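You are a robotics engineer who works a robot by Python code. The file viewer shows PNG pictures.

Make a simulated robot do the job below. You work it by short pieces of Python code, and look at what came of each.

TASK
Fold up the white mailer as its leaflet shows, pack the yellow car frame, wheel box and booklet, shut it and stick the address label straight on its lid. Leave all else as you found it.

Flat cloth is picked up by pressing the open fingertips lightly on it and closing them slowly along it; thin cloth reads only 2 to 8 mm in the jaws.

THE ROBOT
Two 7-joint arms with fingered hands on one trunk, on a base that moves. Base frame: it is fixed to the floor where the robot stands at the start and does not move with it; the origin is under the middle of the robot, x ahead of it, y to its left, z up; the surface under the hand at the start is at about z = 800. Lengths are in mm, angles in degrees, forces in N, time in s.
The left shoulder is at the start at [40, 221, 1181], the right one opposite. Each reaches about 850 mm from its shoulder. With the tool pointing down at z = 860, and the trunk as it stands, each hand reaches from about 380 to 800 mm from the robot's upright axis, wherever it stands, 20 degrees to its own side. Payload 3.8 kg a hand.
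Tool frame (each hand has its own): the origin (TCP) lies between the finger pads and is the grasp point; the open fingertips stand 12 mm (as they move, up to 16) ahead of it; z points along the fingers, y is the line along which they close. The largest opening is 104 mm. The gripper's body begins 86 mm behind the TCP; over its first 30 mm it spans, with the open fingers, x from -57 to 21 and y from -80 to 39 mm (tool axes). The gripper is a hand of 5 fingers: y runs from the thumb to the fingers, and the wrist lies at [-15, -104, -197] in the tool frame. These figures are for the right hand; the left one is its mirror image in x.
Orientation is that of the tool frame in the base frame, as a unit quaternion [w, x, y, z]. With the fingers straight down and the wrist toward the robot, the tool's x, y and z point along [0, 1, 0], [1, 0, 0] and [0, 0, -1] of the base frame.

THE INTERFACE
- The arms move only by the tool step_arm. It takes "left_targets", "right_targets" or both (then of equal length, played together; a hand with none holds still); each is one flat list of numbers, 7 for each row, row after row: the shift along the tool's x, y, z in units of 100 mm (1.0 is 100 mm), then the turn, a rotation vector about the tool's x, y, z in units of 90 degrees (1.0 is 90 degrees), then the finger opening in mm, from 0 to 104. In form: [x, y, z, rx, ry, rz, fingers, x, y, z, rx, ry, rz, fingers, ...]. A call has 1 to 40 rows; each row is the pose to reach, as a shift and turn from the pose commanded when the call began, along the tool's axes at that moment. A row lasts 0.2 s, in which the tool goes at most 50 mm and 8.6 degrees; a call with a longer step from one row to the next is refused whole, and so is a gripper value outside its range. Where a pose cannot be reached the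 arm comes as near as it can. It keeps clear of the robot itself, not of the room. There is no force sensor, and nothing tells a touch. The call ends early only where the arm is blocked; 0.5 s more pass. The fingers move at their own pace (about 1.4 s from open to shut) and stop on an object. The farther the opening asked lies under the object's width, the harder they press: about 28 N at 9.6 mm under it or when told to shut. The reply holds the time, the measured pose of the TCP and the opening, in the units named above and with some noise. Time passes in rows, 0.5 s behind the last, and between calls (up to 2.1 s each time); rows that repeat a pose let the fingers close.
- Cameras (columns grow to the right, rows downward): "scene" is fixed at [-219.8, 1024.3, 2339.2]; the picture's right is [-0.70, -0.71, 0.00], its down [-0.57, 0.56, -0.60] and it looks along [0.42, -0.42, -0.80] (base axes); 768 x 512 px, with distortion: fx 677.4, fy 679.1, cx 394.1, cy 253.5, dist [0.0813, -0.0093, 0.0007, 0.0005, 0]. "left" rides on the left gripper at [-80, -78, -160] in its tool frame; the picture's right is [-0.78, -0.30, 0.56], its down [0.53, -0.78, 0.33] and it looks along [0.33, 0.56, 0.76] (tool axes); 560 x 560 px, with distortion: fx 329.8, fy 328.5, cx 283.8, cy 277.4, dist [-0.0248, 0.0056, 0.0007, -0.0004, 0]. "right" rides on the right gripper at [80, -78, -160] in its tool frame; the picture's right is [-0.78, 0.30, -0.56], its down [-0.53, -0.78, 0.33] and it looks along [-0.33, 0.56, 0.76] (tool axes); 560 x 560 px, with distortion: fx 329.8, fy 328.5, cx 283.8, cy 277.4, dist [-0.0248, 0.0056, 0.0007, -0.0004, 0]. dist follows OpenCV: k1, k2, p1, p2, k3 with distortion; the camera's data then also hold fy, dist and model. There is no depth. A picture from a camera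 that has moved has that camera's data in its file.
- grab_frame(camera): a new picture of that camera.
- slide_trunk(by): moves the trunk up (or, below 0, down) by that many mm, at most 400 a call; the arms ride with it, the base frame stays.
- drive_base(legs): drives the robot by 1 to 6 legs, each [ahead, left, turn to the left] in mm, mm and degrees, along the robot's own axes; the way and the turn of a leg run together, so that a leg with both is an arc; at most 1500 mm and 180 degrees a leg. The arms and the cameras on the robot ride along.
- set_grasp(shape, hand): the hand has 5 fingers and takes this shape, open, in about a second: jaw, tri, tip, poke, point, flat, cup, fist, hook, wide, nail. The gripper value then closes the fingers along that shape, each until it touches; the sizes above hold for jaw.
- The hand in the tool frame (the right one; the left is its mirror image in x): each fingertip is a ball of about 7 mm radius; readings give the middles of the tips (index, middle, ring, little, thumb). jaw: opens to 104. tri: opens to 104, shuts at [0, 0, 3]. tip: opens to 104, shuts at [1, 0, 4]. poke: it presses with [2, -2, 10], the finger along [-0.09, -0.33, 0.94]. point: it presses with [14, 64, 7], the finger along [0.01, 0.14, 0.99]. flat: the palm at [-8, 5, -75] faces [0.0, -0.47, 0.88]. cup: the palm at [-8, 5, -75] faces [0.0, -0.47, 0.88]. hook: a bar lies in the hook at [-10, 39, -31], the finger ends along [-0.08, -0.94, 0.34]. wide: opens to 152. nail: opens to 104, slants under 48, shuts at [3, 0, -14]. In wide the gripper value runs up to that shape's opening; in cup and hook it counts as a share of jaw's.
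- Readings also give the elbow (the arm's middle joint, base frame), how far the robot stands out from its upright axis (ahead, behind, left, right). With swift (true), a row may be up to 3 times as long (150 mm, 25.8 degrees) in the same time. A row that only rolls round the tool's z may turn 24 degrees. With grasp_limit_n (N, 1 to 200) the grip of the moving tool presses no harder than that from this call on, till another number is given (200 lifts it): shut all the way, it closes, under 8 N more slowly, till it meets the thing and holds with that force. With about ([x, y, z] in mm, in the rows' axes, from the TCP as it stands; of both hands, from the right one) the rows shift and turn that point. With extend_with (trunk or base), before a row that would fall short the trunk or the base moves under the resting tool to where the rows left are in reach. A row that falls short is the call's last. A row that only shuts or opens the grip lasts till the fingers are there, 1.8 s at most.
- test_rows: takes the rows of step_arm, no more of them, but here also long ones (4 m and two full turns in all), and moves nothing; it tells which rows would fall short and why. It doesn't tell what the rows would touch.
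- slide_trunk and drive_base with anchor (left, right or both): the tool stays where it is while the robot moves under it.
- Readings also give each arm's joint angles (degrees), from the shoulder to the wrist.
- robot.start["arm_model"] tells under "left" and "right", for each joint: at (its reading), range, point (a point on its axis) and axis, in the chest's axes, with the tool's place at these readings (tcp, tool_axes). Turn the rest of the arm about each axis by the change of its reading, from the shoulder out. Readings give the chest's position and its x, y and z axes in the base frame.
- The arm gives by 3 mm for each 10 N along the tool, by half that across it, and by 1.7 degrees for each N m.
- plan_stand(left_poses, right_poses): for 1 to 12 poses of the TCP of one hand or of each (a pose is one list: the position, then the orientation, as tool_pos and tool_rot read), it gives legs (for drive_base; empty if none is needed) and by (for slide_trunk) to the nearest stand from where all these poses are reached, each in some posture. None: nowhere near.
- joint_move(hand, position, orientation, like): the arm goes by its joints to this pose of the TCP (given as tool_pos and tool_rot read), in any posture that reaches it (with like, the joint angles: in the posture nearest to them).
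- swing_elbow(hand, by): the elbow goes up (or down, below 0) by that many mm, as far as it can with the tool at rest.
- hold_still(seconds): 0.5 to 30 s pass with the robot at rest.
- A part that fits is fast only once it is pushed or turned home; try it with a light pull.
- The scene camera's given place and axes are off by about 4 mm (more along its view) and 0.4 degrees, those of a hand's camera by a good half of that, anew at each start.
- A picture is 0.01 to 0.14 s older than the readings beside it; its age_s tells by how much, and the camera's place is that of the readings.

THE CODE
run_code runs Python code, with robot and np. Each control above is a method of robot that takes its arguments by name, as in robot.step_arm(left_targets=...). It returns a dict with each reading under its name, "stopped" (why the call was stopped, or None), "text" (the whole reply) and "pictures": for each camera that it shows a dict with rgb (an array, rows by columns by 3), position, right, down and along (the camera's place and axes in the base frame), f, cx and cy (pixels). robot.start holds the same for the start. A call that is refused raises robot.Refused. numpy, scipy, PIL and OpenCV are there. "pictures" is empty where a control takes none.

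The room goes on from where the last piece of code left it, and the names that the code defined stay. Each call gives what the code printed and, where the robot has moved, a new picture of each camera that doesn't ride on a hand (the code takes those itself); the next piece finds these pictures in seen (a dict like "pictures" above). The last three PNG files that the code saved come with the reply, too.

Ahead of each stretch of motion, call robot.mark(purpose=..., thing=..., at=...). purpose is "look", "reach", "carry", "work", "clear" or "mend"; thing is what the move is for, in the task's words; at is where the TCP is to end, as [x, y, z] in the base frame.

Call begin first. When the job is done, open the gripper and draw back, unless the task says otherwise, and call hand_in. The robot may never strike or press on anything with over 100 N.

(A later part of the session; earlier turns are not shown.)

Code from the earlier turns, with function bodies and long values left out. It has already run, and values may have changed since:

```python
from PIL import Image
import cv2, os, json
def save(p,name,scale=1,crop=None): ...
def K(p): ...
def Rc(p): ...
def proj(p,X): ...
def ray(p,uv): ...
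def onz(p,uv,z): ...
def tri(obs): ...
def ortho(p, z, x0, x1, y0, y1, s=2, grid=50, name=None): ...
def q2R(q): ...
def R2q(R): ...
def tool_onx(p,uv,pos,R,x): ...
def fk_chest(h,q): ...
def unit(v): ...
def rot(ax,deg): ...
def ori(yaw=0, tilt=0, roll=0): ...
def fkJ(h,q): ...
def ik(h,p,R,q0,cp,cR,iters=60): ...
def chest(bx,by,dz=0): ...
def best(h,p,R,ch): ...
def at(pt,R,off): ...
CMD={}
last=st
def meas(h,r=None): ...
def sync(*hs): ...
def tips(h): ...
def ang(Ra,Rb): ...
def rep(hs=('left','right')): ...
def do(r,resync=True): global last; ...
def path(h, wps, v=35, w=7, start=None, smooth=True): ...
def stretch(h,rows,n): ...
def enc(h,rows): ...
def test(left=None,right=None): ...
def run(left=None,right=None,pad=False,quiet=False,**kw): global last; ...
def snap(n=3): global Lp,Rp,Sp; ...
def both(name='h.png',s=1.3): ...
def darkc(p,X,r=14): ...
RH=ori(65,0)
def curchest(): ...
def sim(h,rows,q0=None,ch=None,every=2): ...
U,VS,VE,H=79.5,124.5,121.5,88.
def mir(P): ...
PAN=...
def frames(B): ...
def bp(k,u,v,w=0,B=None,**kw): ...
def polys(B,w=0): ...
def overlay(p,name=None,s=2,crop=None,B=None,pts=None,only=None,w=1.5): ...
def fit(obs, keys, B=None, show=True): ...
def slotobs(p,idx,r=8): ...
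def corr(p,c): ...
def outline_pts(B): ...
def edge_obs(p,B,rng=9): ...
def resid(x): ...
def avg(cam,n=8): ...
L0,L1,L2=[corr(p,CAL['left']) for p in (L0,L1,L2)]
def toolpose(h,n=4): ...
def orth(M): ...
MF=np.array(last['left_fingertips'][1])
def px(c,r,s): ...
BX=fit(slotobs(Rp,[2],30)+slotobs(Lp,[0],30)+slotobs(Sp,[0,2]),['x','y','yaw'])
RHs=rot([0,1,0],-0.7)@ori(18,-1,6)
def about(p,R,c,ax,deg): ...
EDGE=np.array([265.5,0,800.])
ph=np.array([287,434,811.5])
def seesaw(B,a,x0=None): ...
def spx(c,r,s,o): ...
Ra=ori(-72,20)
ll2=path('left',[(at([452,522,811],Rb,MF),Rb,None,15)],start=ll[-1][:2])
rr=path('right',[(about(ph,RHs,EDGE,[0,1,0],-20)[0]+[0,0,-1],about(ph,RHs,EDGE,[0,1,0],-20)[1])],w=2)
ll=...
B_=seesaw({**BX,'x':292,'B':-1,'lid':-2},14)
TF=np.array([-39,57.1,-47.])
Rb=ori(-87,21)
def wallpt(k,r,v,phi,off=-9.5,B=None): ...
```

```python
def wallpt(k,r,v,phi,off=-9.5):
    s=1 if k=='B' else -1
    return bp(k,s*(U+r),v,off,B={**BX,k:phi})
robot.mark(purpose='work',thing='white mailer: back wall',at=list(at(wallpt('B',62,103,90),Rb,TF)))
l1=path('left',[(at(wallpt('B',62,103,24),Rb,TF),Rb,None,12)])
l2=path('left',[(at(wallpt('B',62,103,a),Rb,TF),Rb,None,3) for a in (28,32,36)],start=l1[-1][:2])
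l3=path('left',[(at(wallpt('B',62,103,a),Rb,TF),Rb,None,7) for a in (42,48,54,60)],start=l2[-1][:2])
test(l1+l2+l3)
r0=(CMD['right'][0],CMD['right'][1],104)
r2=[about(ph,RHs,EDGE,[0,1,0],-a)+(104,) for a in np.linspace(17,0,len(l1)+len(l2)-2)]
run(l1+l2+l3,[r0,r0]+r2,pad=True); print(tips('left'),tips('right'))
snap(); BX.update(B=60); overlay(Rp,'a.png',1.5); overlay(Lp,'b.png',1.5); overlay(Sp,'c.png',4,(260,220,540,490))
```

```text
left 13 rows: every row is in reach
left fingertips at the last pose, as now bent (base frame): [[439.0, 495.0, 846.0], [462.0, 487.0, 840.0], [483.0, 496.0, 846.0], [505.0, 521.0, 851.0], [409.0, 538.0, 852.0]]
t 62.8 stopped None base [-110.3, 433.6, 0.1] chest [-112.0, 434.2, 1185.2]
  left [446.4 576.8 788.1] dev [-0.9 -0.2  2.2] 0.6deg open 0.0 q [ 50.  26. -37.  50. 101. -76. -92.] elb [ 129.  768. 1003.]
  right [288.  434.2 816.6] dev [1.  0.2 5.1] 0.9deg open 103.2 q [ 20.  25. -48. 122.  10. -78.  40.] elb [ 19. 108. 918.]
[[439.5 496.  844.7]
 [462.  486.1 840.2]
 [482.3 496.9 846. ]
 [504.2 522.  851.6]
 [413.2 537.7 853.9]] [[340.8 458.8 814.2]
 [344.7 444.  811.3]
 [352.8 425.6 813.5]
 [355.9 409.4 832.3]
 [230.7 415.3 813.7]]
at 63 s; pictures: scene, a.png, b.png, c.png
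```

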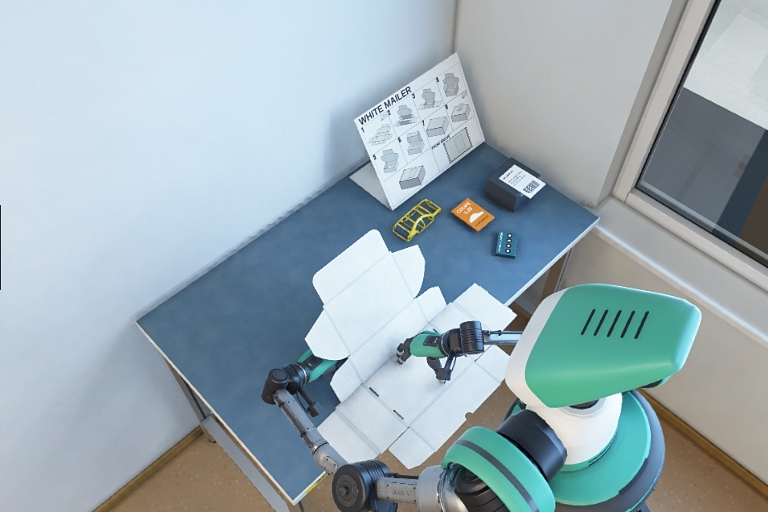

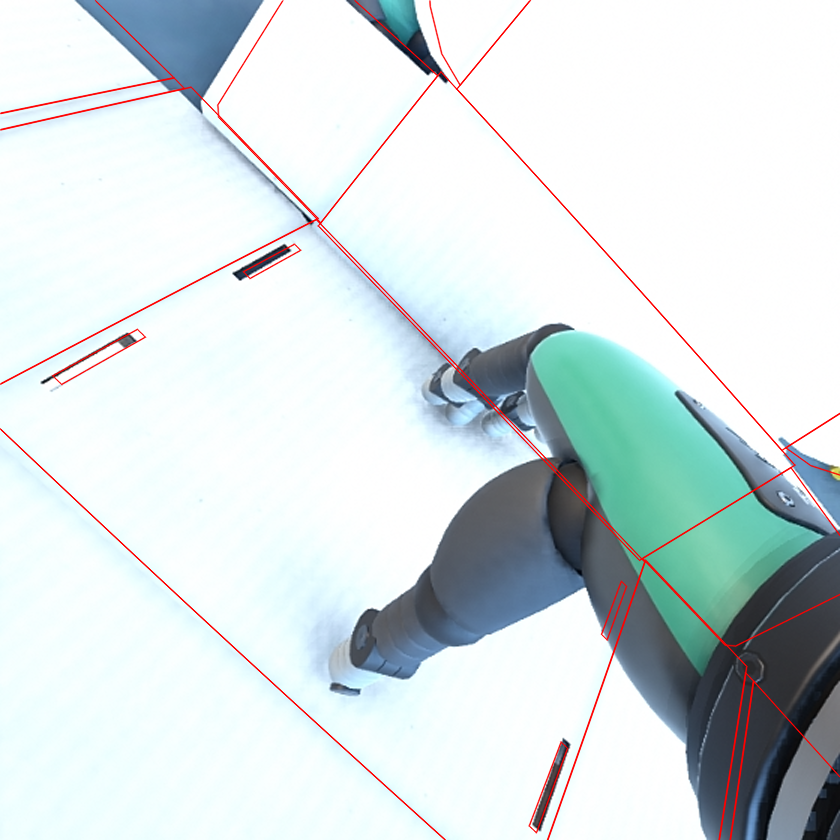

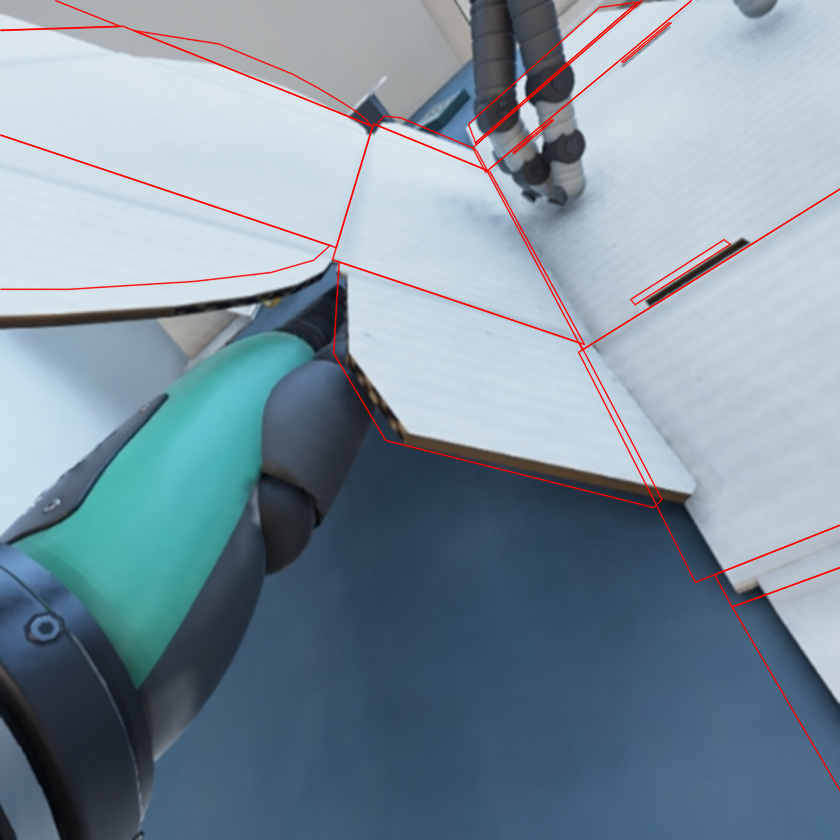

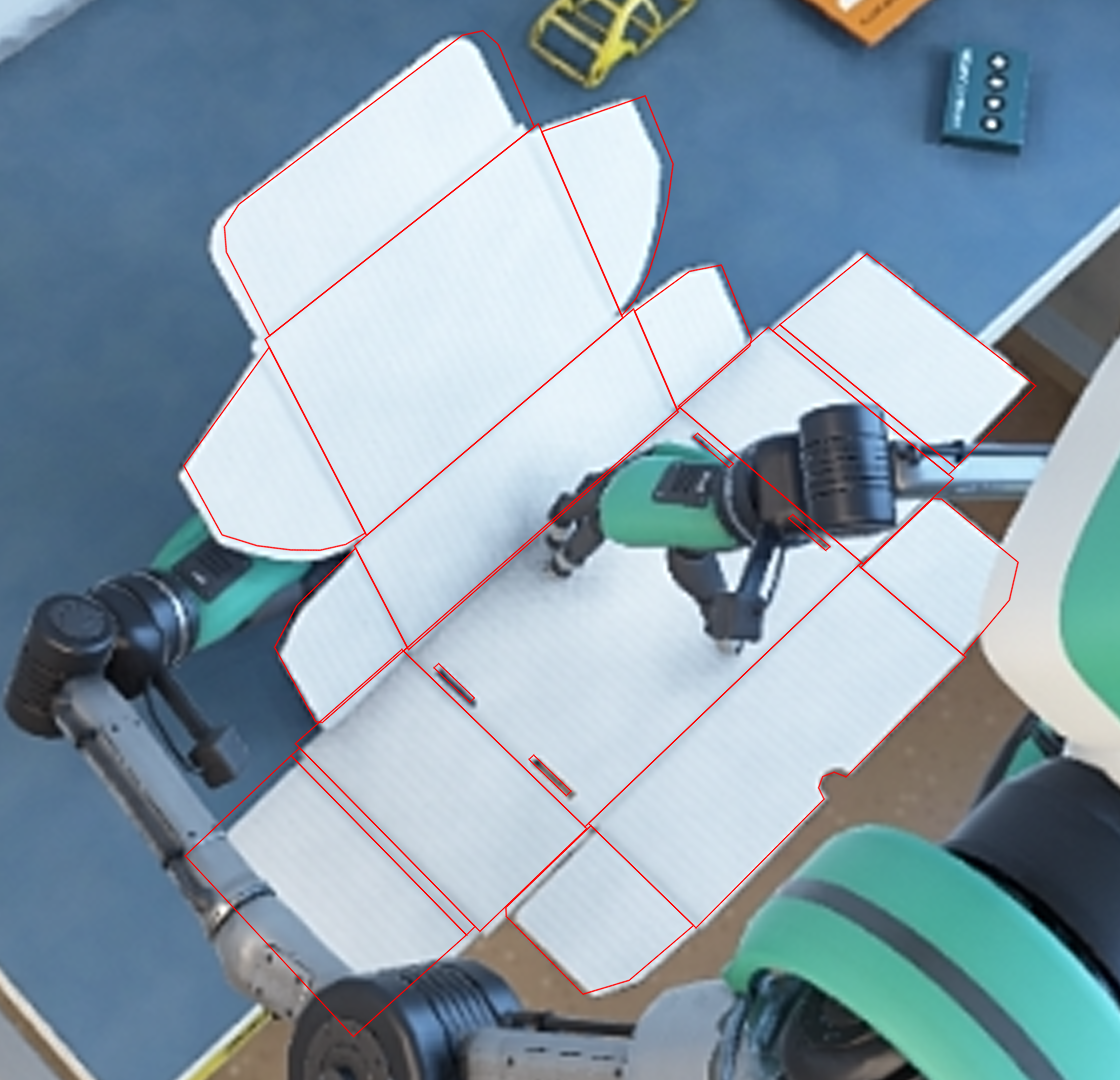

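```python
BX=fit(slotobs(Rp,[0],20)+slotobs(Lp,[0],40)+slotobs(Sp,[0,1,2]),['x','y','yaw'])
ll=path('left',[(at(wallpt('B',64,103,a),Rb,TF),Rb,None,8) for a in (68,76,84,92)]+[(at(wallpt('B',64,103,96),Rb,TF),Rb,None,3)])
run(ll); print(tips('left'),tips('right'))
snap(); BX.update(B=90,eBL=6); overlay(Lp,'b.png',1.5); overlay(Sp,'c.png',4,(260,200,540,490)); SpA,LpA=Sp,Lp
```

```text
{'x': 293.6, 'y': 436.9, 'yaw': 2.5} res [-1.2 -1.4 -1.4 -1.9 -0.3  0.4  0.3 -0.2 -0.1  0.3]
t 64.7 stopped None base [-110.2, 433.6, 0.1] chest [-112.1, 433.9, 1185.2]
  left [406.4 581.3 803.9] dev [-2.  -0.5  2.3] 0.6deg open 0.0 q [ 41.  34. -34.  68. 102. -74. -84.] elb [ 89. 805. 990.]
  right [288.6 433.3 814.5] dev [ 1.6 -0.7  3. ] 0.9deg open 102.9 q [ 20.  25. -48. 122.   9. -78.  40.] elb [ 19. 108. 918.]
[[400.1 500.7 860.9]
 [422.6 490.9 856.3]
 [442.9 501.8 861.9]
 [464.8 527.  867.3]
 [368.1 542.9 869.5]] [[341.5 457.7 812.1]
 [347.5 441.4 809.8]
 [353.1 425.8 813.3]
 [356.3 408.2 830.2]
 [231.3 414.7 811.6]]
at 65 s; pictures: scene, b.png, c.png
```

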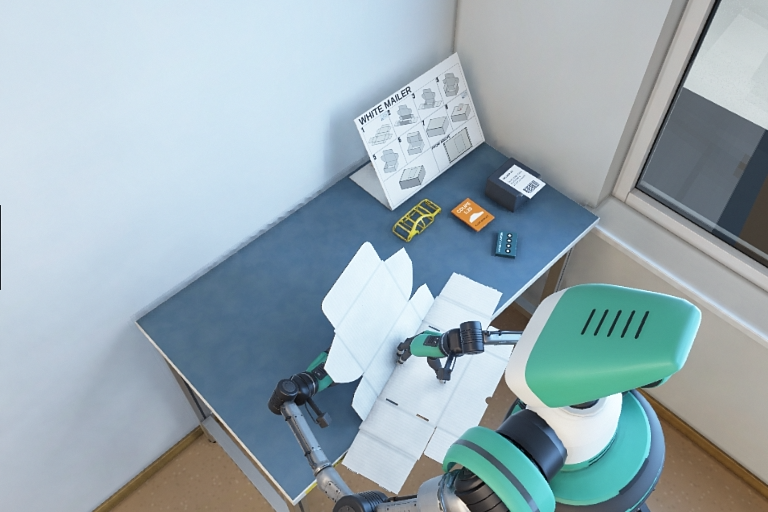

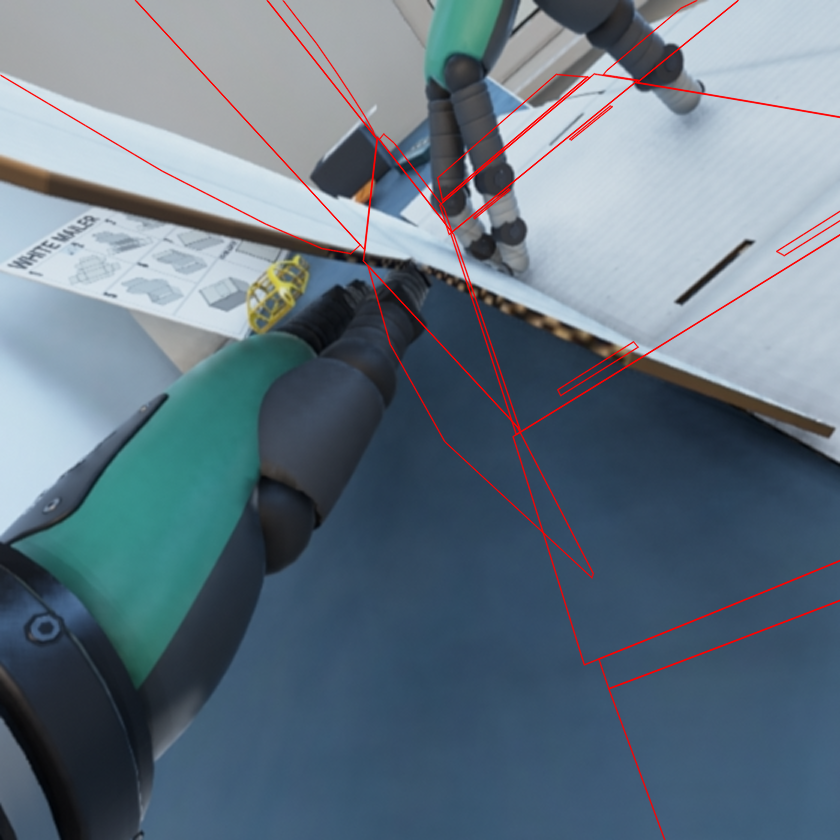

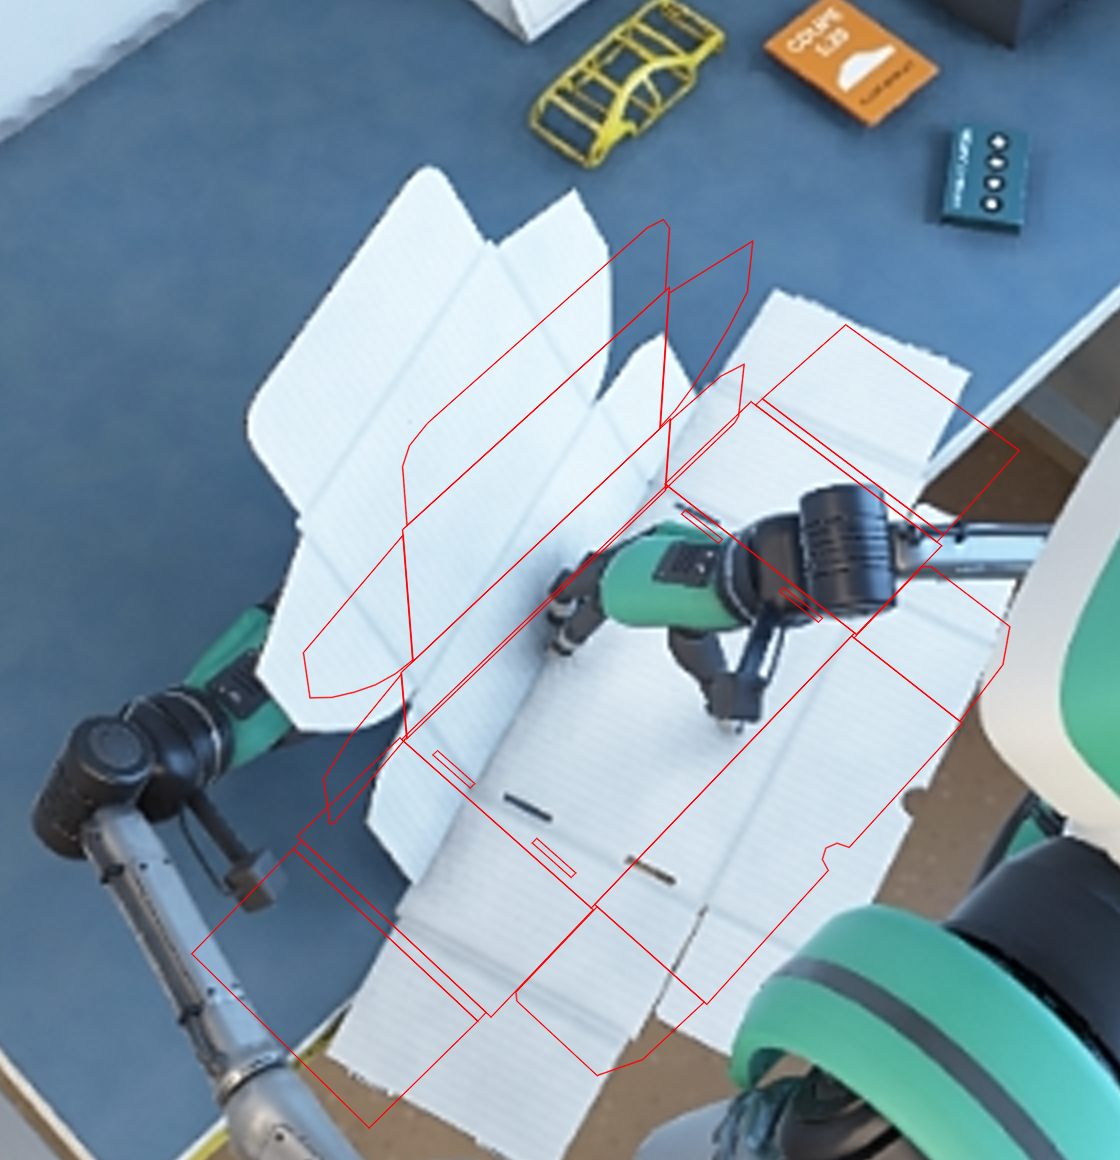

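```python
o=(260,200)
obs=[(Sp,'base',(42,116.7,1.4),spx(528,807,4,o)),(Sp,'base',(-42,116.7,1.4),spx(650,870,4,o)),(Sp,'base',(42,-116.7,1.4),spx(697,513,4,o)),
(Sp,'iR',(74,-305),spx(776,289,4,o)),(Sp,'iR',(-74,-305),spx(970,373,4,o)),(Sp,'iL',(74,305),spx(328,1056,4,o)),
(Sp,'dR',(U+H+122,-190.5),spx(575,189,4,o)),(Sp,'dL',(U+H+122,190.5),spx(257,670,4,o)),(Sp,'eBR',(U+69,-195.5),spx(663,332,4,o)),(Sp,'eBL',(U+69,195.5),spx(368,822,4,o)),
(Sp,'lid',(U+H+155,111.5),spx(298,523,4,o)),(Sp,'lid',(U+H+155,-111.5),spx(490,240,4,o)),(Lp,'base',(42,116.7,1.4),px(716,272,1.5))]
BX=fit(obs,['x','y','yaw','B','lid','eBL'],B={**BX,'yaw':20,'B':60})
def com(B):
    P=polys(B);m=0;c=0
    for k in PAN:
        q=np.array(PAN[k][3]);x,y=q[:,0],q[:,1];x2,y2=np.roll(x,-1),np.roll(y,-1);cr=x*y2-x2*y;A=cr.sum()/2
        cc=np.array([((x+x2)*cr).sum(),((y+y2)*cr).sum()])/(6*A);m+=abs(A);c=c+abs(A)*bp(k,*cc,B=B)
    return m/1e6,c/m
print(com(BX)); overlay(Sp,'c.png',4,(260,200,540,500)); overlay(Rp,'a.png',1.5)
def inbox(X,k='base',B=None):
    R,t=frames(B or BX)[k]; return (np.asarray(X)-t)@R
print(inbox(tips('right')),inbox(tips('left'),'B'))
```

```text
{'x': 273.8, 'y': 417.3, 'yaw': 17.3, 'B': 65.4, 'lid': -3.8, 'eBL': 1.7} res [ 0.   0.7  0.3  0.5 -0.1  0.5 -0.5  0.2  0.4  0.3 -1.1  0.7 -0.4 -0.2 -0.7  0.4  0.1  0.7 -0.4  1.4  0.6  0.1  0.2  0.3 -1.3 -1.2]
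(np.float64(0.2314625), array([318.3, 431.2, 859.3]))
[[ 76.7  18.4  10.8]
 [ 77.5   1.1   8.5]
 [ 78.3 -15.4  12. ]
 [ 76.1 -33.2  28.9]
 [-41.4  10.2  10.3]] [[161.1  42.1 -35.1]
 [164.6  26.  -54. ]
 [179.1  30.4 -72.2]
 [195.8  47.9 -95.8]
 [161.4  91.8 -15.3]]
at 65 s; pictures: c.png, a.png
```

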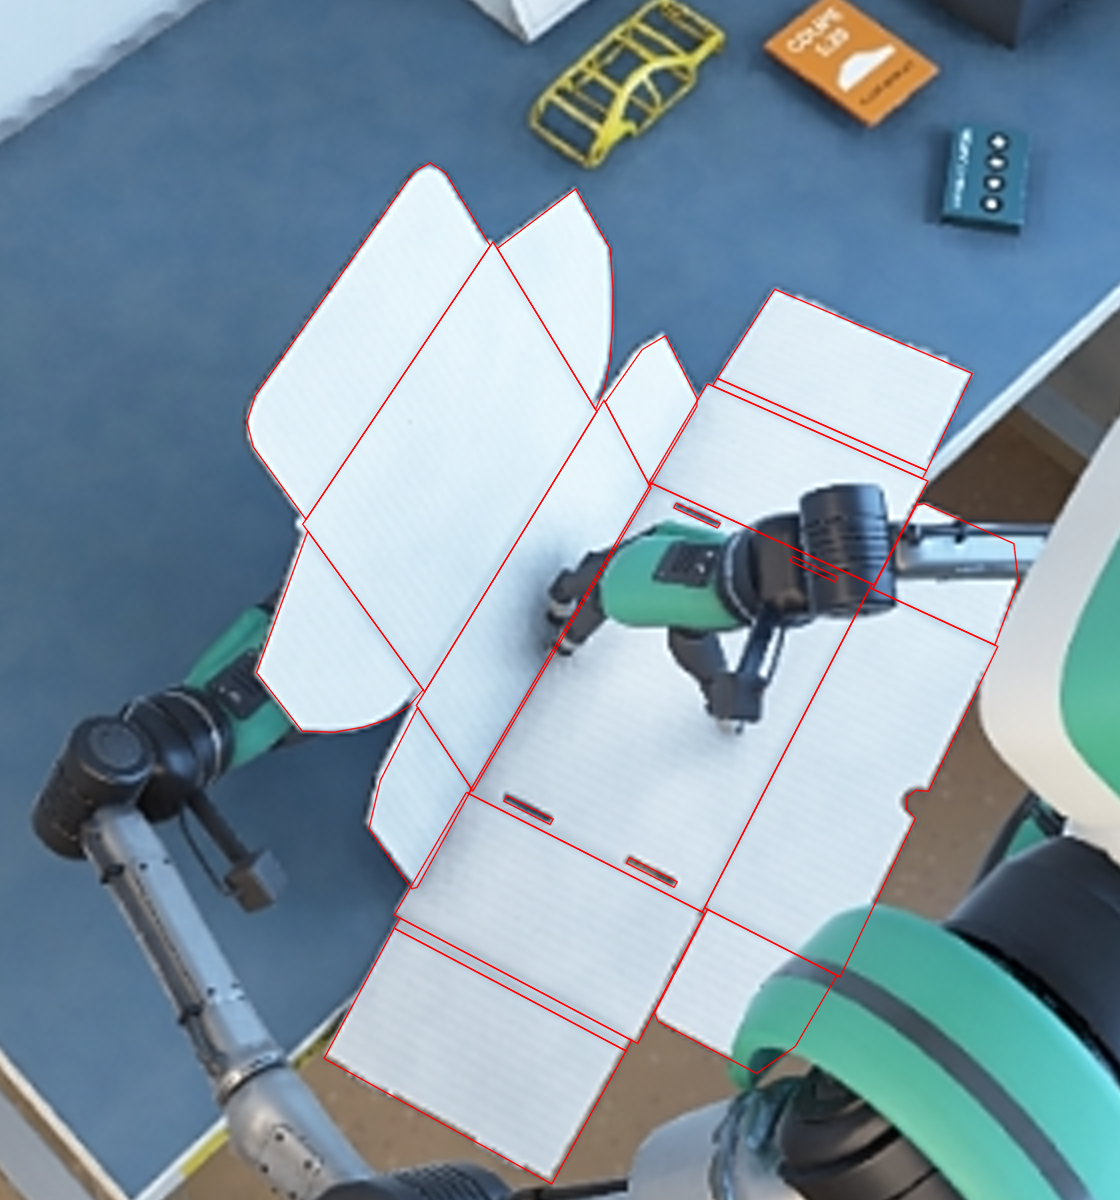

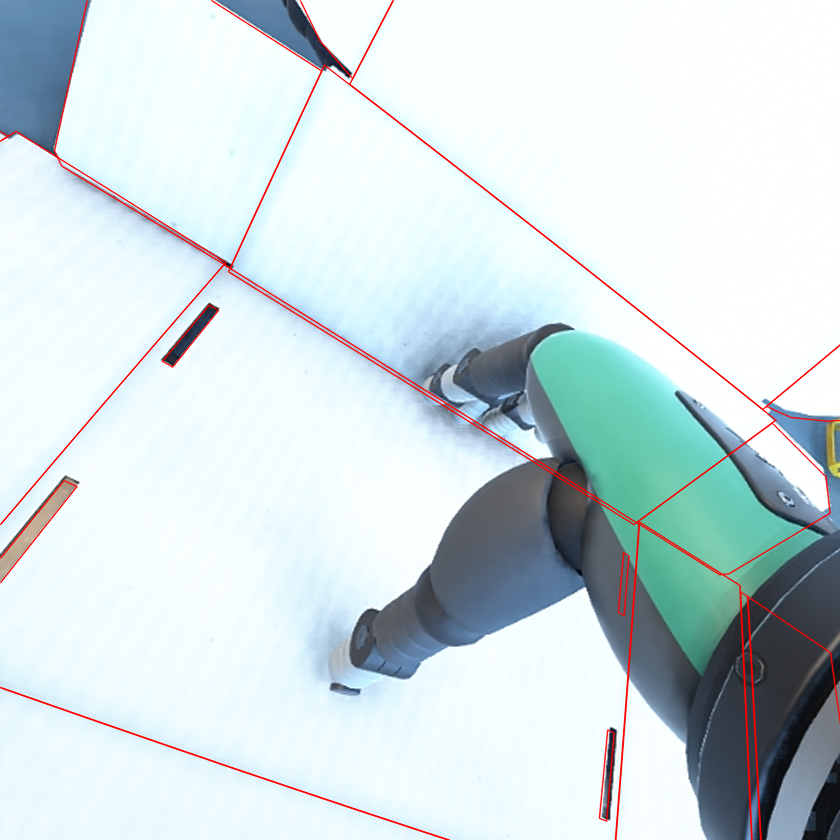

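```python
Rb2=ori(-76,21)
ll=path('left',[(at(wallpt('B',85,98,50),ori(-83,21),TF),ori(-83,21),None,10),(at(wallpt('B',130,100,42),Rb2,TF),Rb2,None,15),(at(wallpt('B',135,100,42),Rb2,TF),Rb2,None,5)])
test(ll)
robot.mark(purpose='mend',thing='white mailer: back wall',at=list(ll[-1][0]))
run(ll); print(tips('left'))
snap(); overlay(Sp,'c.png',4,(240,200,540,500)); overlay(Lp,'a.png',1.5)
```

```text
left 6 rows: every row is in reach
left fingertips at the last pose, as now bent (base frame): [[458.0, 531.0, 879.0], [482.0, 527.0, 874.0], [501.0, 541.0, 880.0], [518.0, 570.0, 886.0], [420.0, 568.0, 887.0]]
t 66.5 stopped None base [-110.2, 433.6, 0.1] chest [-111.8, 434.0, 1185.2]
  left [449.  612.8 822.6] dev [-1.8 -0.2  2.4] 0.3deg open 0.0 q [ 43.  35. -32.  66. 101. -70. -79.] elb [ 95. 811. 997.]
  right [289.  432.9 815. ] dev [ 2.  -1.1  3.5] 0.7deg open 103.2 q [ 20.  25. -48. 121.  10. -78.  40.] elb [ 17. 110. 922.]
[[457.9 532.2 879.2]
 [481.9 526.8 874.5]
 [499.8 541.2 880.1]
 [516.6 570.  885.7]
 [416.5 567.7 886.6]]
at 66 s; pictures: scene, c.png, a.png
```

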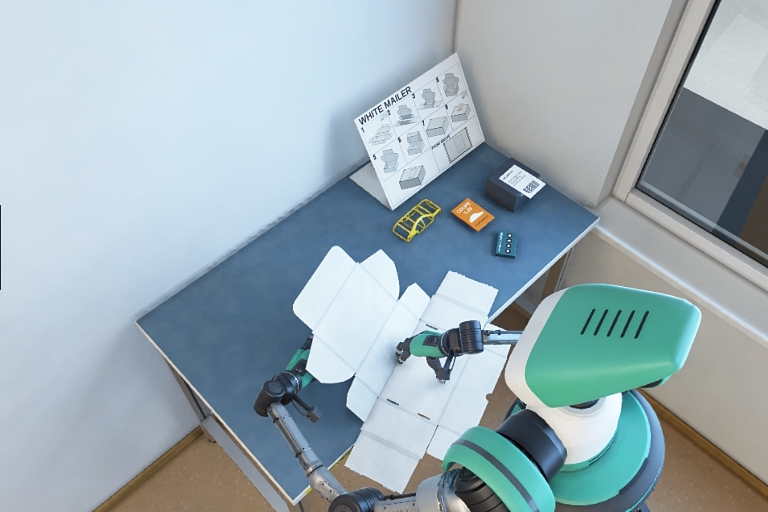

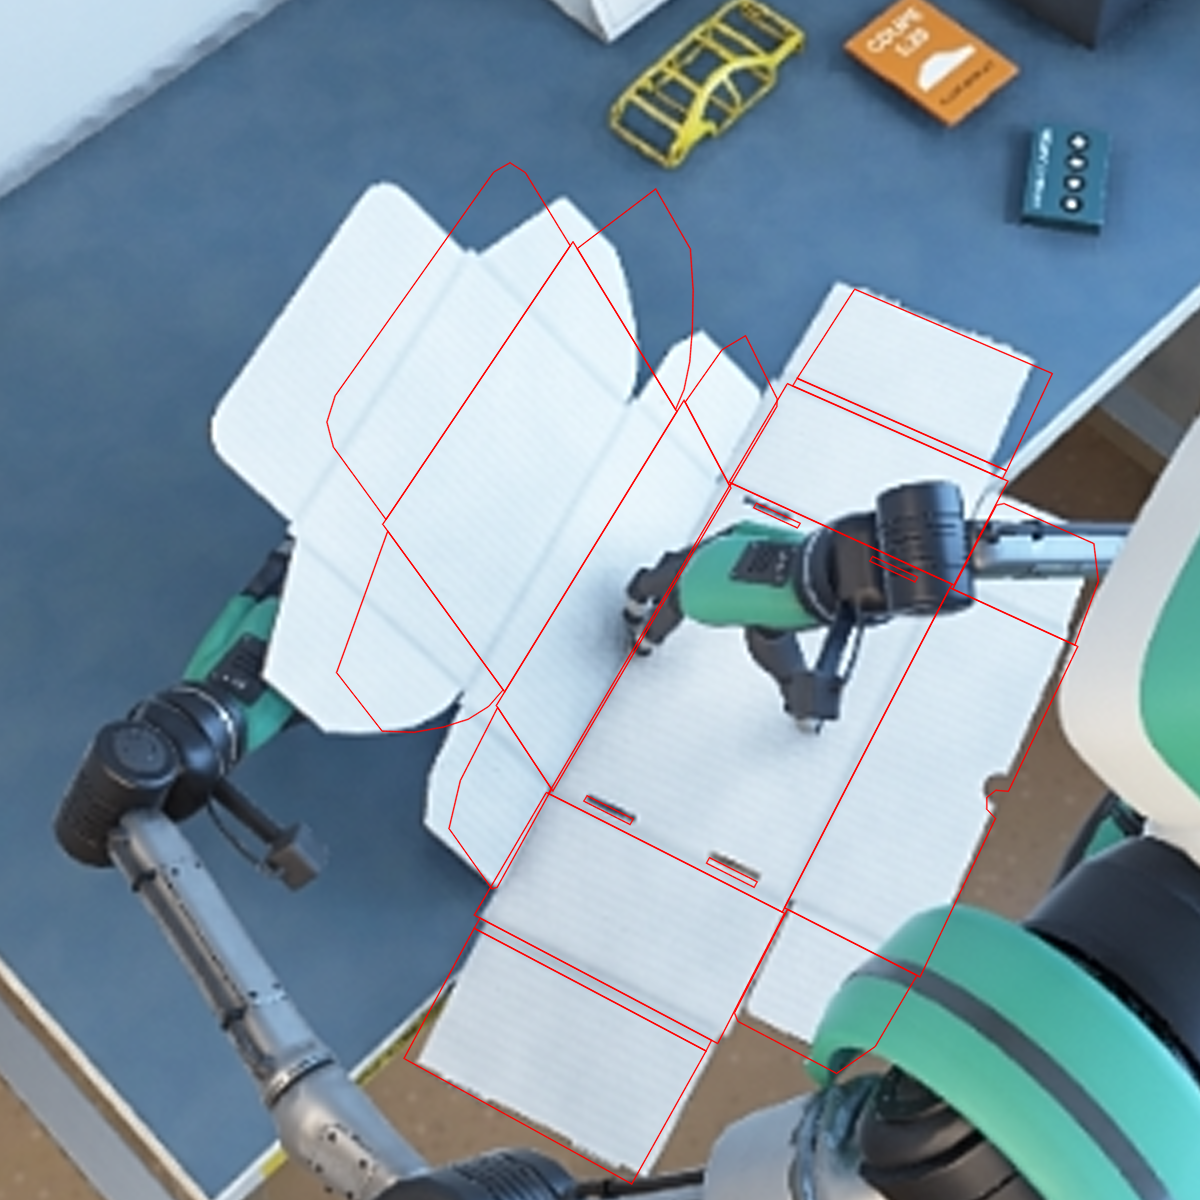

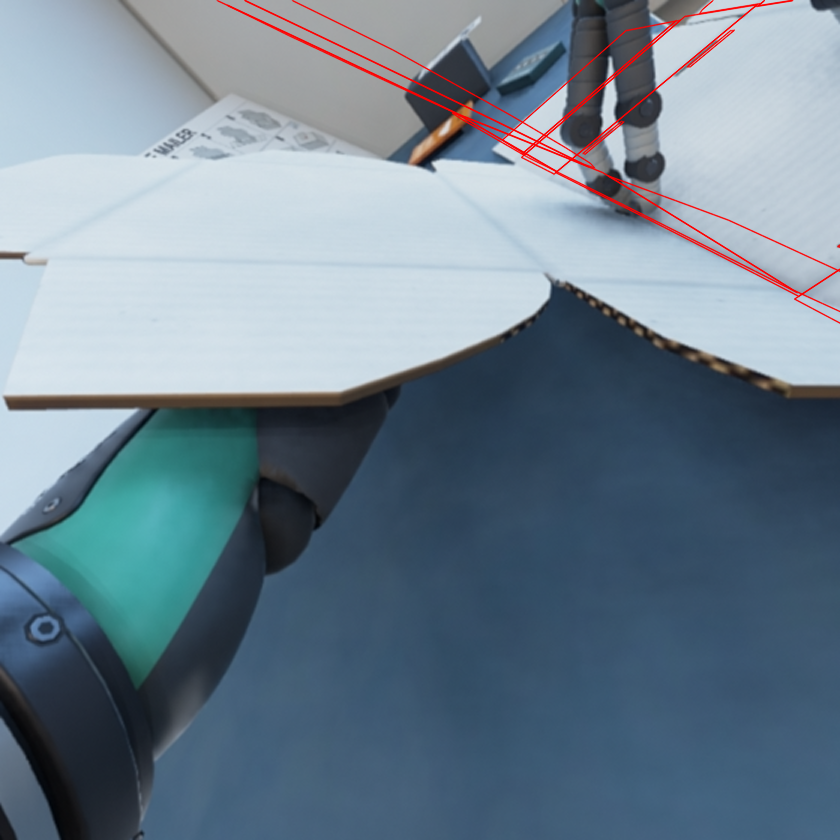

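```python
o=(240,200)
obs=[(Sp,'base',(42,116.7,1.4),spx(610,806,4,o)),(Sp,'base',(-42,116.7,1.4),spx(735,866,4,o)),(Sp,'base',(42,-116.7,1.4),spx(768,507,4,o)),
(Sp,'iR',(74,-305),spx(837,282,4,o)),(Sp,'iR',(-74,-305),spx(1034,360,4,o)),(Sp,'iL',(74,305),spx(418,1062,4,o)),
(Sp,'dR',(U+H+122,-190.5),spx(564,196,4,o)),(Sp,'dL',(U+H+122,190.5),spx(264,678,4,o)),(Sp,'eBR',(U+69,-195.5),spx(702,329,4,o)),(Sp,'eBL',(U+69,195.5),spx(424,822,4,o)),
(Sp,'lid',(U+H+155,111.5),spx(287,523,4,o)),(Sp,'lid',(U+H+155,-111.5),spx(472,249,4,o)),(Lp,'dL',(U+H+122,190.5,1.4),px(6,396,1.5)),(Lp,'dL',(U+H+68,190.5,1.4),px(340,393,1.5)),(Lp,'eBL',(U+69,195.5,1.4),px(790,385,1.5))]
BX=fit(obs,['x','y','yaw','B','lid','eBL','dL'],B={**BX,'B':43})
print(last['left_fingertips'],inbox(tips('left'),'lid'),inbox(tips('right')),com(BX))
```

```text
{'x': 277.7, 'y': 413.7, 'yaw': 19.2, 'B': 44.2, 'lid': -0.2, 'eBL': 2.6, 'dL': -0.5} res [ 0.6  0.   0.6 -0.4  0.4  0.1  0.5 -0.3  1.  -0.1 -0.3 -0.1 -0.6 -0.8 -1.4 -1.9  0.2  0.2 -0.1  0.4  0.7  0.6 -0.4 -0.4 -0.6  0.2  0.7 -0.1 -0.2 -0.1]
[[-11.2, 95.3, -24.0], [10.7, 104.0, -15.6], [31.6, 97.1, -24.3], [55.0, 76.9, -38.0], [-42.6, 56.3, -47.0]] [[226.8  52.6 -34.3]
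 [238.6  39.6 -52.2]
 [258.1  47.4 -63.2]
 [280.2  69.  -76.8]
 [212.3  99.8  -9.9]] [[ 75.   20.   11.1]
 [ 78.    2.9   8.6]
 [ 76.  -14.   10.8]
 [ 72.8 -31.6  29.1]
 [-43.3  15.6  11. ]] (np.float64(0.2314625), array([338.4, 434.9, 846.4]))
at 66 s; pictures: none, as the robot has not moved
```

```python
pH=np.array([508,372,824.])
for nm,(c,r,x) in {'tip':(505,1040,6),'DIP':(400,1003,8),'PIP':(270,895,9),'MCP':(190,630,10),'back1':(150,585,5),'back2':(245,300,0),'back3':(370,60,0),'palm1':(265,635,5),'palm2':(400,470,5),'CMC':(440,340,8),'then':(560,420,5),'thenbot':(590,540,5),'TMCP':(705,500,2),'TIP':(790,720,2),'Ttip':(806,848,0),'heel':(615,90,0),'fl1':(290,40,-15),'fl2':(670,20,-15)}.items():
    print(nm,tool_onx(L2,spx(c,r,7,(320,150)),pH,RH,x))
for nm,(c,r,x) in {'cam':(487,97,80),'caml':(462,97,80),'camr':(512,97,80),'camt':(487,73,80),'w1':(460,80,-15),'w2':(566,80,-15),'wt':(505,43,-15),'f1':(468,190,-15),'f2':(543,190,-15)}.items():
    print(nm,tool_onx(L2,px(c,r,1.3),pH,RH,x))
```

```text
tip [ 6.  24.1  5.5]
DIP [ 8.  34.4 -8.5]
PIP [  9.   41.7 -34.8]
MCP [ 10.   27.  -78.2]
back1 [  5.   29.7 -88.1]
back2 [   0.    -7.9 -116.4]
back3 [   0.   -43.4 -133.9]
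palm1 [  5.   18.8 -70.7]
palm2 [  5.  -13.4 -80.2]
CMC [  8.  -29.6 -92.9]
then [  5.  -36.7 -72.7]
thenbot [  5.  -30.3 -55.1]
TMCP [  2.  -46.5 -50.6]
TIP [  2.  -38.6 -15.7]
Ttip [  0.  -29.8   2.9]
heel [   0.   -68.3 -108. ]
fl1 [ -15.   -33.9 -146.7]
fl2 [ -15.   -79.3 -112.7]
cam [  80.   -88.7 -172.4]
caml [  80.   -77.8 -183.1]
camr [  80.   -99.2 -162.1]
camt [  80.   -96.1 -183.1]
w1 [ -15.   -82.  -228.8]
w2 [ -15.  -138.9 -171.8]
wt [ -15.  -121.5 -224.6]
f1 [ -15.   -38.5 -155.5]
f2 [ -15.   -84.4 -116.6]
at 66 s; pictures: none, as the robot has not moved
```

```python
def chain(M,T,Ls,out,k=0.7):
    M=np.array(M,float);T=np.array(T,float);d=np.linalg.norm(T-M)
    def shape(a):
        an=np.cumsum([0,a,k*a]);return np.r_[[[0,0]],np.cumsum(np.c_[np.cos(an),np.sin(an)]*np.array(Ls)[:,None],0)]
    aa=np.linspace(0,2,101);ds=np.array([np.linalg.norm(shape(a)[-1]) for a in aa]);P=shape(aa[np.argmin(abs(ds-d))])
    e=P[-1]/np.linalg.norm(P[-1]);sc=d/np.linalg.norm(P[-1]);s=P@e*sc;n=P@np.array([e[1],-e[0]])
    ex=(T-M)/d;o=np.array(out,float);o=unit(o-ex*(o@ex));return M+s[:,None]*ex+np.abs(n)[:,None]*o
def jawtips(g):
    y=7.3+g/2; return [[6,y,4.3],[-11,y,4.2],[-27.5,y+1,.3],[-43,y+2 if g<90 else y-2,-12.5 if g<90 else -19],[0,-y,2.6]]
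FLAT=[[12,95.7,-24.4],[-11,105,-17.5],[-31.6,97,-24.3],[-55,77,-38],[42,56.5,-47]]
_hc={}
def handsph(h,tp):
    key=(h,str(np.round(tp,1)))
    if key in _hc: return _hc[key]
    S=[];N=[]
    def seg(a,b,r0,r1,nm):
        a=np.array(a,float);b=np.array(b,float);n=max(2,int(np.linalg.norm(b-a)/(0.7*min(r0,r1)))+1)
        for t in np.linspace(0,1,n): S.append([*(a+t*(b-a)),r0+t*(r1-r0)]);N.append(nm)
    for i,(nm,M) in enumerate([('index',(9,27,-78)),('middle',(-11,30,-75)),('ring',(-30,27,-77)),('little',(-47,18,-80))]):
        Ls=np.array([45,27,18.])*(0.85 if i==3 else 1);P=chain(M,tp[i],Ls,[0,1,-.6])
        seg(P[0],P[1],10,9,nm+'1');seg(P[1],P[2],9,8,nm+'2');seg(P[2],P[3],7.5,7,nm+'3')
    P=chain((10,-26,-92),tp[4],[46,36,21],[.6,-1,0] if tp[4][0]>25 else [0,-1,0],1)
    seg(P[0],P[1]*.75+P[0]*.25,15,17,'thenar');seg(P[1],P[2],11,9.5,'thumb2');seg(P[2],P[3],9,8,'thumb3')
    for x in (6,-11,-28,-42): seg((x,18,-84),(-15+(x+17)*.55,-48,-118),15,20,'palm')
    seg((-15,-60,-137),(-15,-85,-171),33,34,'flange');S.append([-15,-104,-197,43]);N.append('wrist')
    seg((15,-76,-160),(70,-84,-170),9,9,'stalk');S.append([86,-86,-171,23]);N.append('camera')
    S=np.array(S)
    if h=='left': S[:,0]*=-1
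    _hc[key]=(S,np.array(N)); return _hc[key]
def polydist(Q,poly):
    poly=np.array(poly,float);a=poly;b=np.roll(poly,-1,0);ab=b-a;P=Q[:,None,:2]
    t=(((P-a)*ab).sum(2)/(ab*ab).sum(1)).clip(0,1);d=np.linalg.norm(P-a-t[...,None]*ab,axis=2).min(1)
    y=P[...,1];cr=((a[:,1]>y)!=(b[:,1]>y))&(P[...,0]<a[:,0]+(y-a[:,1])*ab[:,0]/np.where(ab[:,1]==0,1e-9,ab[:,1]))
    d[cr.sum(1)%2==1]=0; return np.hypot(d,Q[:,2])
def clear(h,p,R,tp,B=None,lim=12,skip=(),show=True):
    S,N=handsph(h,tp);X=S[:,:3]@R.T+p;T=frames(B or BX);out={}
    for k in PAN:
        if k in skip: continue
        d=polydist((X-T[k][1])@T[k][0],PAN[k][3])-S[:,3]-1.4;i=d.argmin()
        if d[i]<lim: out[k]=(str(N[i]),round(float(d[i])))
    d=np.hypot((265.5-X[:,0]).clip(0),(X[:,2]-800).clip(0))-S[:,3];i=d.argmin()
    if d[i]<lim and 'table' not in skip: out['table']=(str(N[i]),round(float(d[i])))
    if show: print(out)
    return out
def drawhand(im,p,h,pos,R,tp,s):
    S,N=handsph(h,tp);X=S[:,:3]@R.T+pos
    for x,uv,r in zip(X,proj(p,X),S[:,3]):
        if uv[0]>-5000: cv2.circle(im,tuple(((uv+.5)*s).astype(int)),int(s*r*p['f']/((x-p['position'])@p['along'])),(0,200,0),1)
    return im
im=cv2.resize(Sp['rgb'],None,fx=4,fy=4,interpolation=cv2.INTER_CUBIC)
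drawhand(im,Sp,'left',*meas('left'),FLAT,4);drawhand(im,Sp,'right',*meas('right'),jawtips(104),4)
Image.fromarray(im[1100:1800,950:2100]).save('a.png')
clear('left',*meas('left'),FLAT);clear('right',*meas('right'),jawtips(104))
BT={**BX,'x':368,'y':414}
for yaw,lean,u,v in [(90,40,-35,-10),(75,35,-40,-10),(60,30,-45,-10),(90,25,-40,-30)]:
    Rr_=rot([0,0,1],19)@rot([0,1,0],-lean)@ori(yaw-0,0)
    J=np.array(jawtips(104))@Rr_.T; dz=J[0,2]-J[4,2]; ax=np.cross([0,0,1],J[0]-J[4]); Rr_=rot(ax,np.degrees(np.arcsin((dz-.3)/118)))@Rr_
    p=at(bp('base',u,v+59*np.sin(np.radians(yaw)),9,B=BT),Rr_,jawtips(104)[0])
    q,e,m,P=best('right',p,Rr_,curchest());print(yaw,lean,'e%.0f m%.0f'%(e,m),q.round(),'wr',P[5].round(),'thumb',inbox(p+Rr_@jawtips(104)[4],B=BT))
    for a in (125,135,145): clear('right',p,Rr_,jawtips(104),{**BT,'B':a},lim=25)
```

```text
{'lid': ('thumb3', 1), 'dL': ('thumb2', 1)}
{'base': ('middle3', 0), 'B': ('middle3', 0), 'table': ('middle3', 3)}
90 40 e0 m33 [ 43.  52. -65. 111.  78. -32. -82.] wr [268. 250. 971.] thumb [-31.9 -69.7   8.7]
{'base': ('thumb3', -1), 'table': ('thumb3', 2)}
{'base': ('thumb3', -1), 'B': ('little3', 22), 'lid': ('palm', 4), 'tuck': ('wrist', 0), 'dR': ('flange', 13), 'table': ('thumb3', 2)}
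{'base': ('thumb3', -1), 'B': ('little3', 13), 'lid': ('flange', -28), 'tuck': ('flange', -34), 'dR': ('flange', -11), 'table': ('thumb3', 2)}
75 35 e0 m26 [ 47.  55. -72. 118.  55. -32. -46.] wr [239. 264. 982.] thumb [-61.9 -69.7   8.8]
{'base': ('thumb3', -1), 'F': ('thumb3', 10), 'table': ('thumb3', 2)}
{'base': ('thumb3', -1), 'F': ('thumb3', 10), 'B': ('little3', 24), 'lid': ('palm', 7), 'tuck': ('wrist', 6), 'table': ('thumb3', 2)}
{'base': ('thumb3', -1), 'F': ('thumb3', 10), 'B': ('little3', 14), 'lid': ('flange', -23), 'tuck': ('wrist', -41), 'dR': ('flange', 18), 'table': ('thumb3', 2)}
60 30 e0 m21 [ 35.  51. -59. 123.  40. -44. -26.] wr [217. 278. 993.] thumb [-94.2 -67.    8.9]
{'base': ('index3', 1), 'F': ('thumb3', -1), 'table': ('thumb3', 2)}
{'base': ('index3', 1), 'F': ('thumb3', -1), 'lid': ('palm', 8), 'tuck': ('wrist', 9), 'table': ('thumb3', 2)}
{'base': ('index3', 1), 'F': ('thumb3', -1), 'B': ('little3', 16), 'lid': ('palm', -18), 'tuck': ('wrist', -40), 'table': ('thumb3', 2)}
90 25 e0 m40 [ 59.  51. -76. 104.  94. -43. -79.] wr [314. 245. 996.] thumb [-35.7 -89.7   8.7]
{'base': ('thumb3', -1), 'lid': ('flange', 11), 'tuck': ('wrist', 9), 'dR': ('flange', 10), 'table': ('thumb3', 2)}
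{'base': ('thumb3', -1), 'B': ('little3', 17), 'lid': ('flange', -25), 'tuck': ('flange', -22), 'dR': ('flange', -24), 'table': ('thumb3', 2)}
{'base': ('thumb3', -1), 'B': ('little3', 4), 'lid': ('palm', -20), 'tuck': ('stalk', -5), 'dR': ('flange', -6), 'table': ('thumb3', 2)}
at 66 s; pictures: a.png
```

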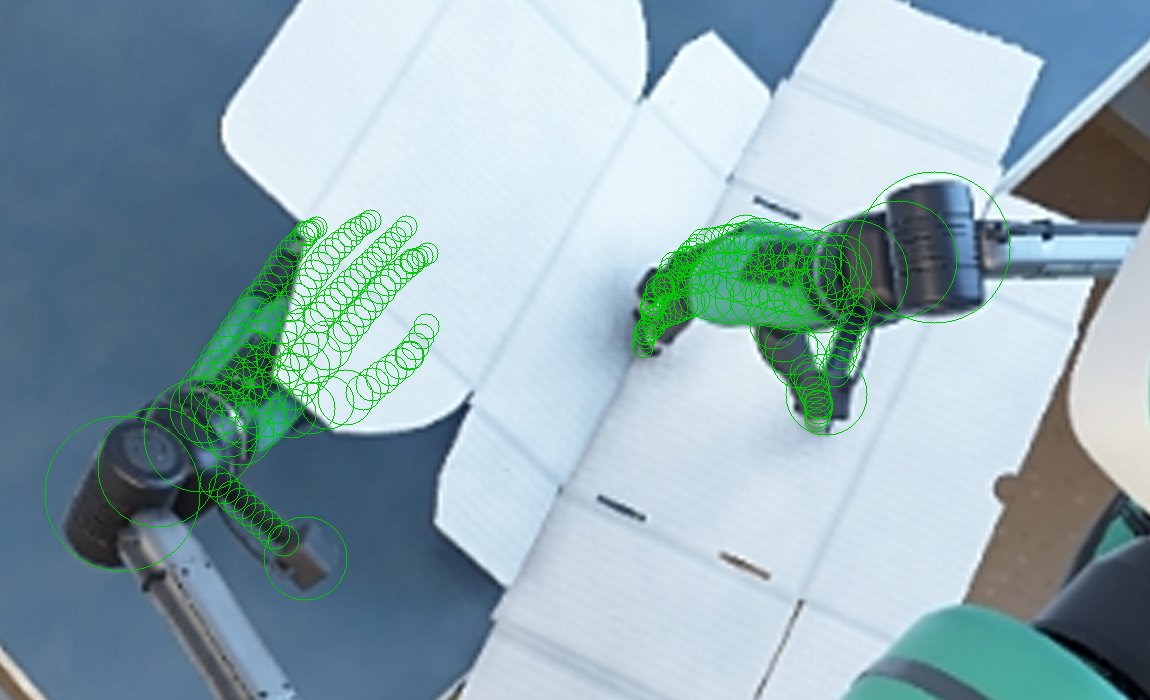

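```python
pL,pR=CMD['left'][0].copy(),CMD['right'][0].copy()
rr=path('right',[(pR+[0,0,7],None,None,5),(pR+[10,0,7],None,None,8),(pR+[90,0,7],None,None,15),(pR+[95,0,7],None,None,5)])
ll=path('left',[(pL+[0,0,0],None),(pL+[90,0,0],None,None,11)])
ll=[(pL+[max(0,p[0]-pR[0]-5),0,0],CMD['left'][1],104) for p,_,_ in rr]
test(ll,rr)
robot.mark(purpose='mend',thing='white mailer',at=list(rr[-1][0]))
run(ll,rr)
snap(); BX['x']+=90; overlay(Sp,'c.png',4,(220,180,520,480)); overlay(Rp,'a.png',1.5)
```

```text
left 9 rows: left hand would fall short: row 8, 9 (row 8: the arm is stretched; short by 9.0 mm and 0.0 degrees; the last pose is in reach with the trunk moved by -100.0 mm; with extend_with the robot looks for a place from which the rows are in reach)
left fingertips at the last pose, as now bent (base frame): [[548.0, 531.0, 880.0], [572.0, 527.0, 875.0], [591.0, 541.0, 880.0], [608.0, 570.0, 886.0], [508.0, 568.0, 886.0]]
right 9 rows: every row is in reach
right fingertips at the last pose, as now bent (base frame): [[435.0, 458.0, 814.0], [443.0, 443.0, 812.0], [447.0, 427.0, 814.0], [450.0, 409.0, 831.0], [325.0, 415.0, 817.0]]
t 68.7 stopped None base [-110.3, 433.6, 0.1] chest [-111.0, 434.2, 1185.5]
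  left [525.4 611.2 821.7] dev [-15.4  -1.8   1.5] 0.2deg open 0.0 q [  70.   16.  -40.   13.  104.  -76. -100.] elb [ 196.  716. 1078.]
  right [377.1 433.8 818.8] dev [-4.9 -0.2  0.3] 0.7deg open 103.2 q [ 31.  19. -44. 104.  18. -75.  33.] elb [ 68. 135. 934.]
at 69 s; pictures: scene, c.png, a.png
```

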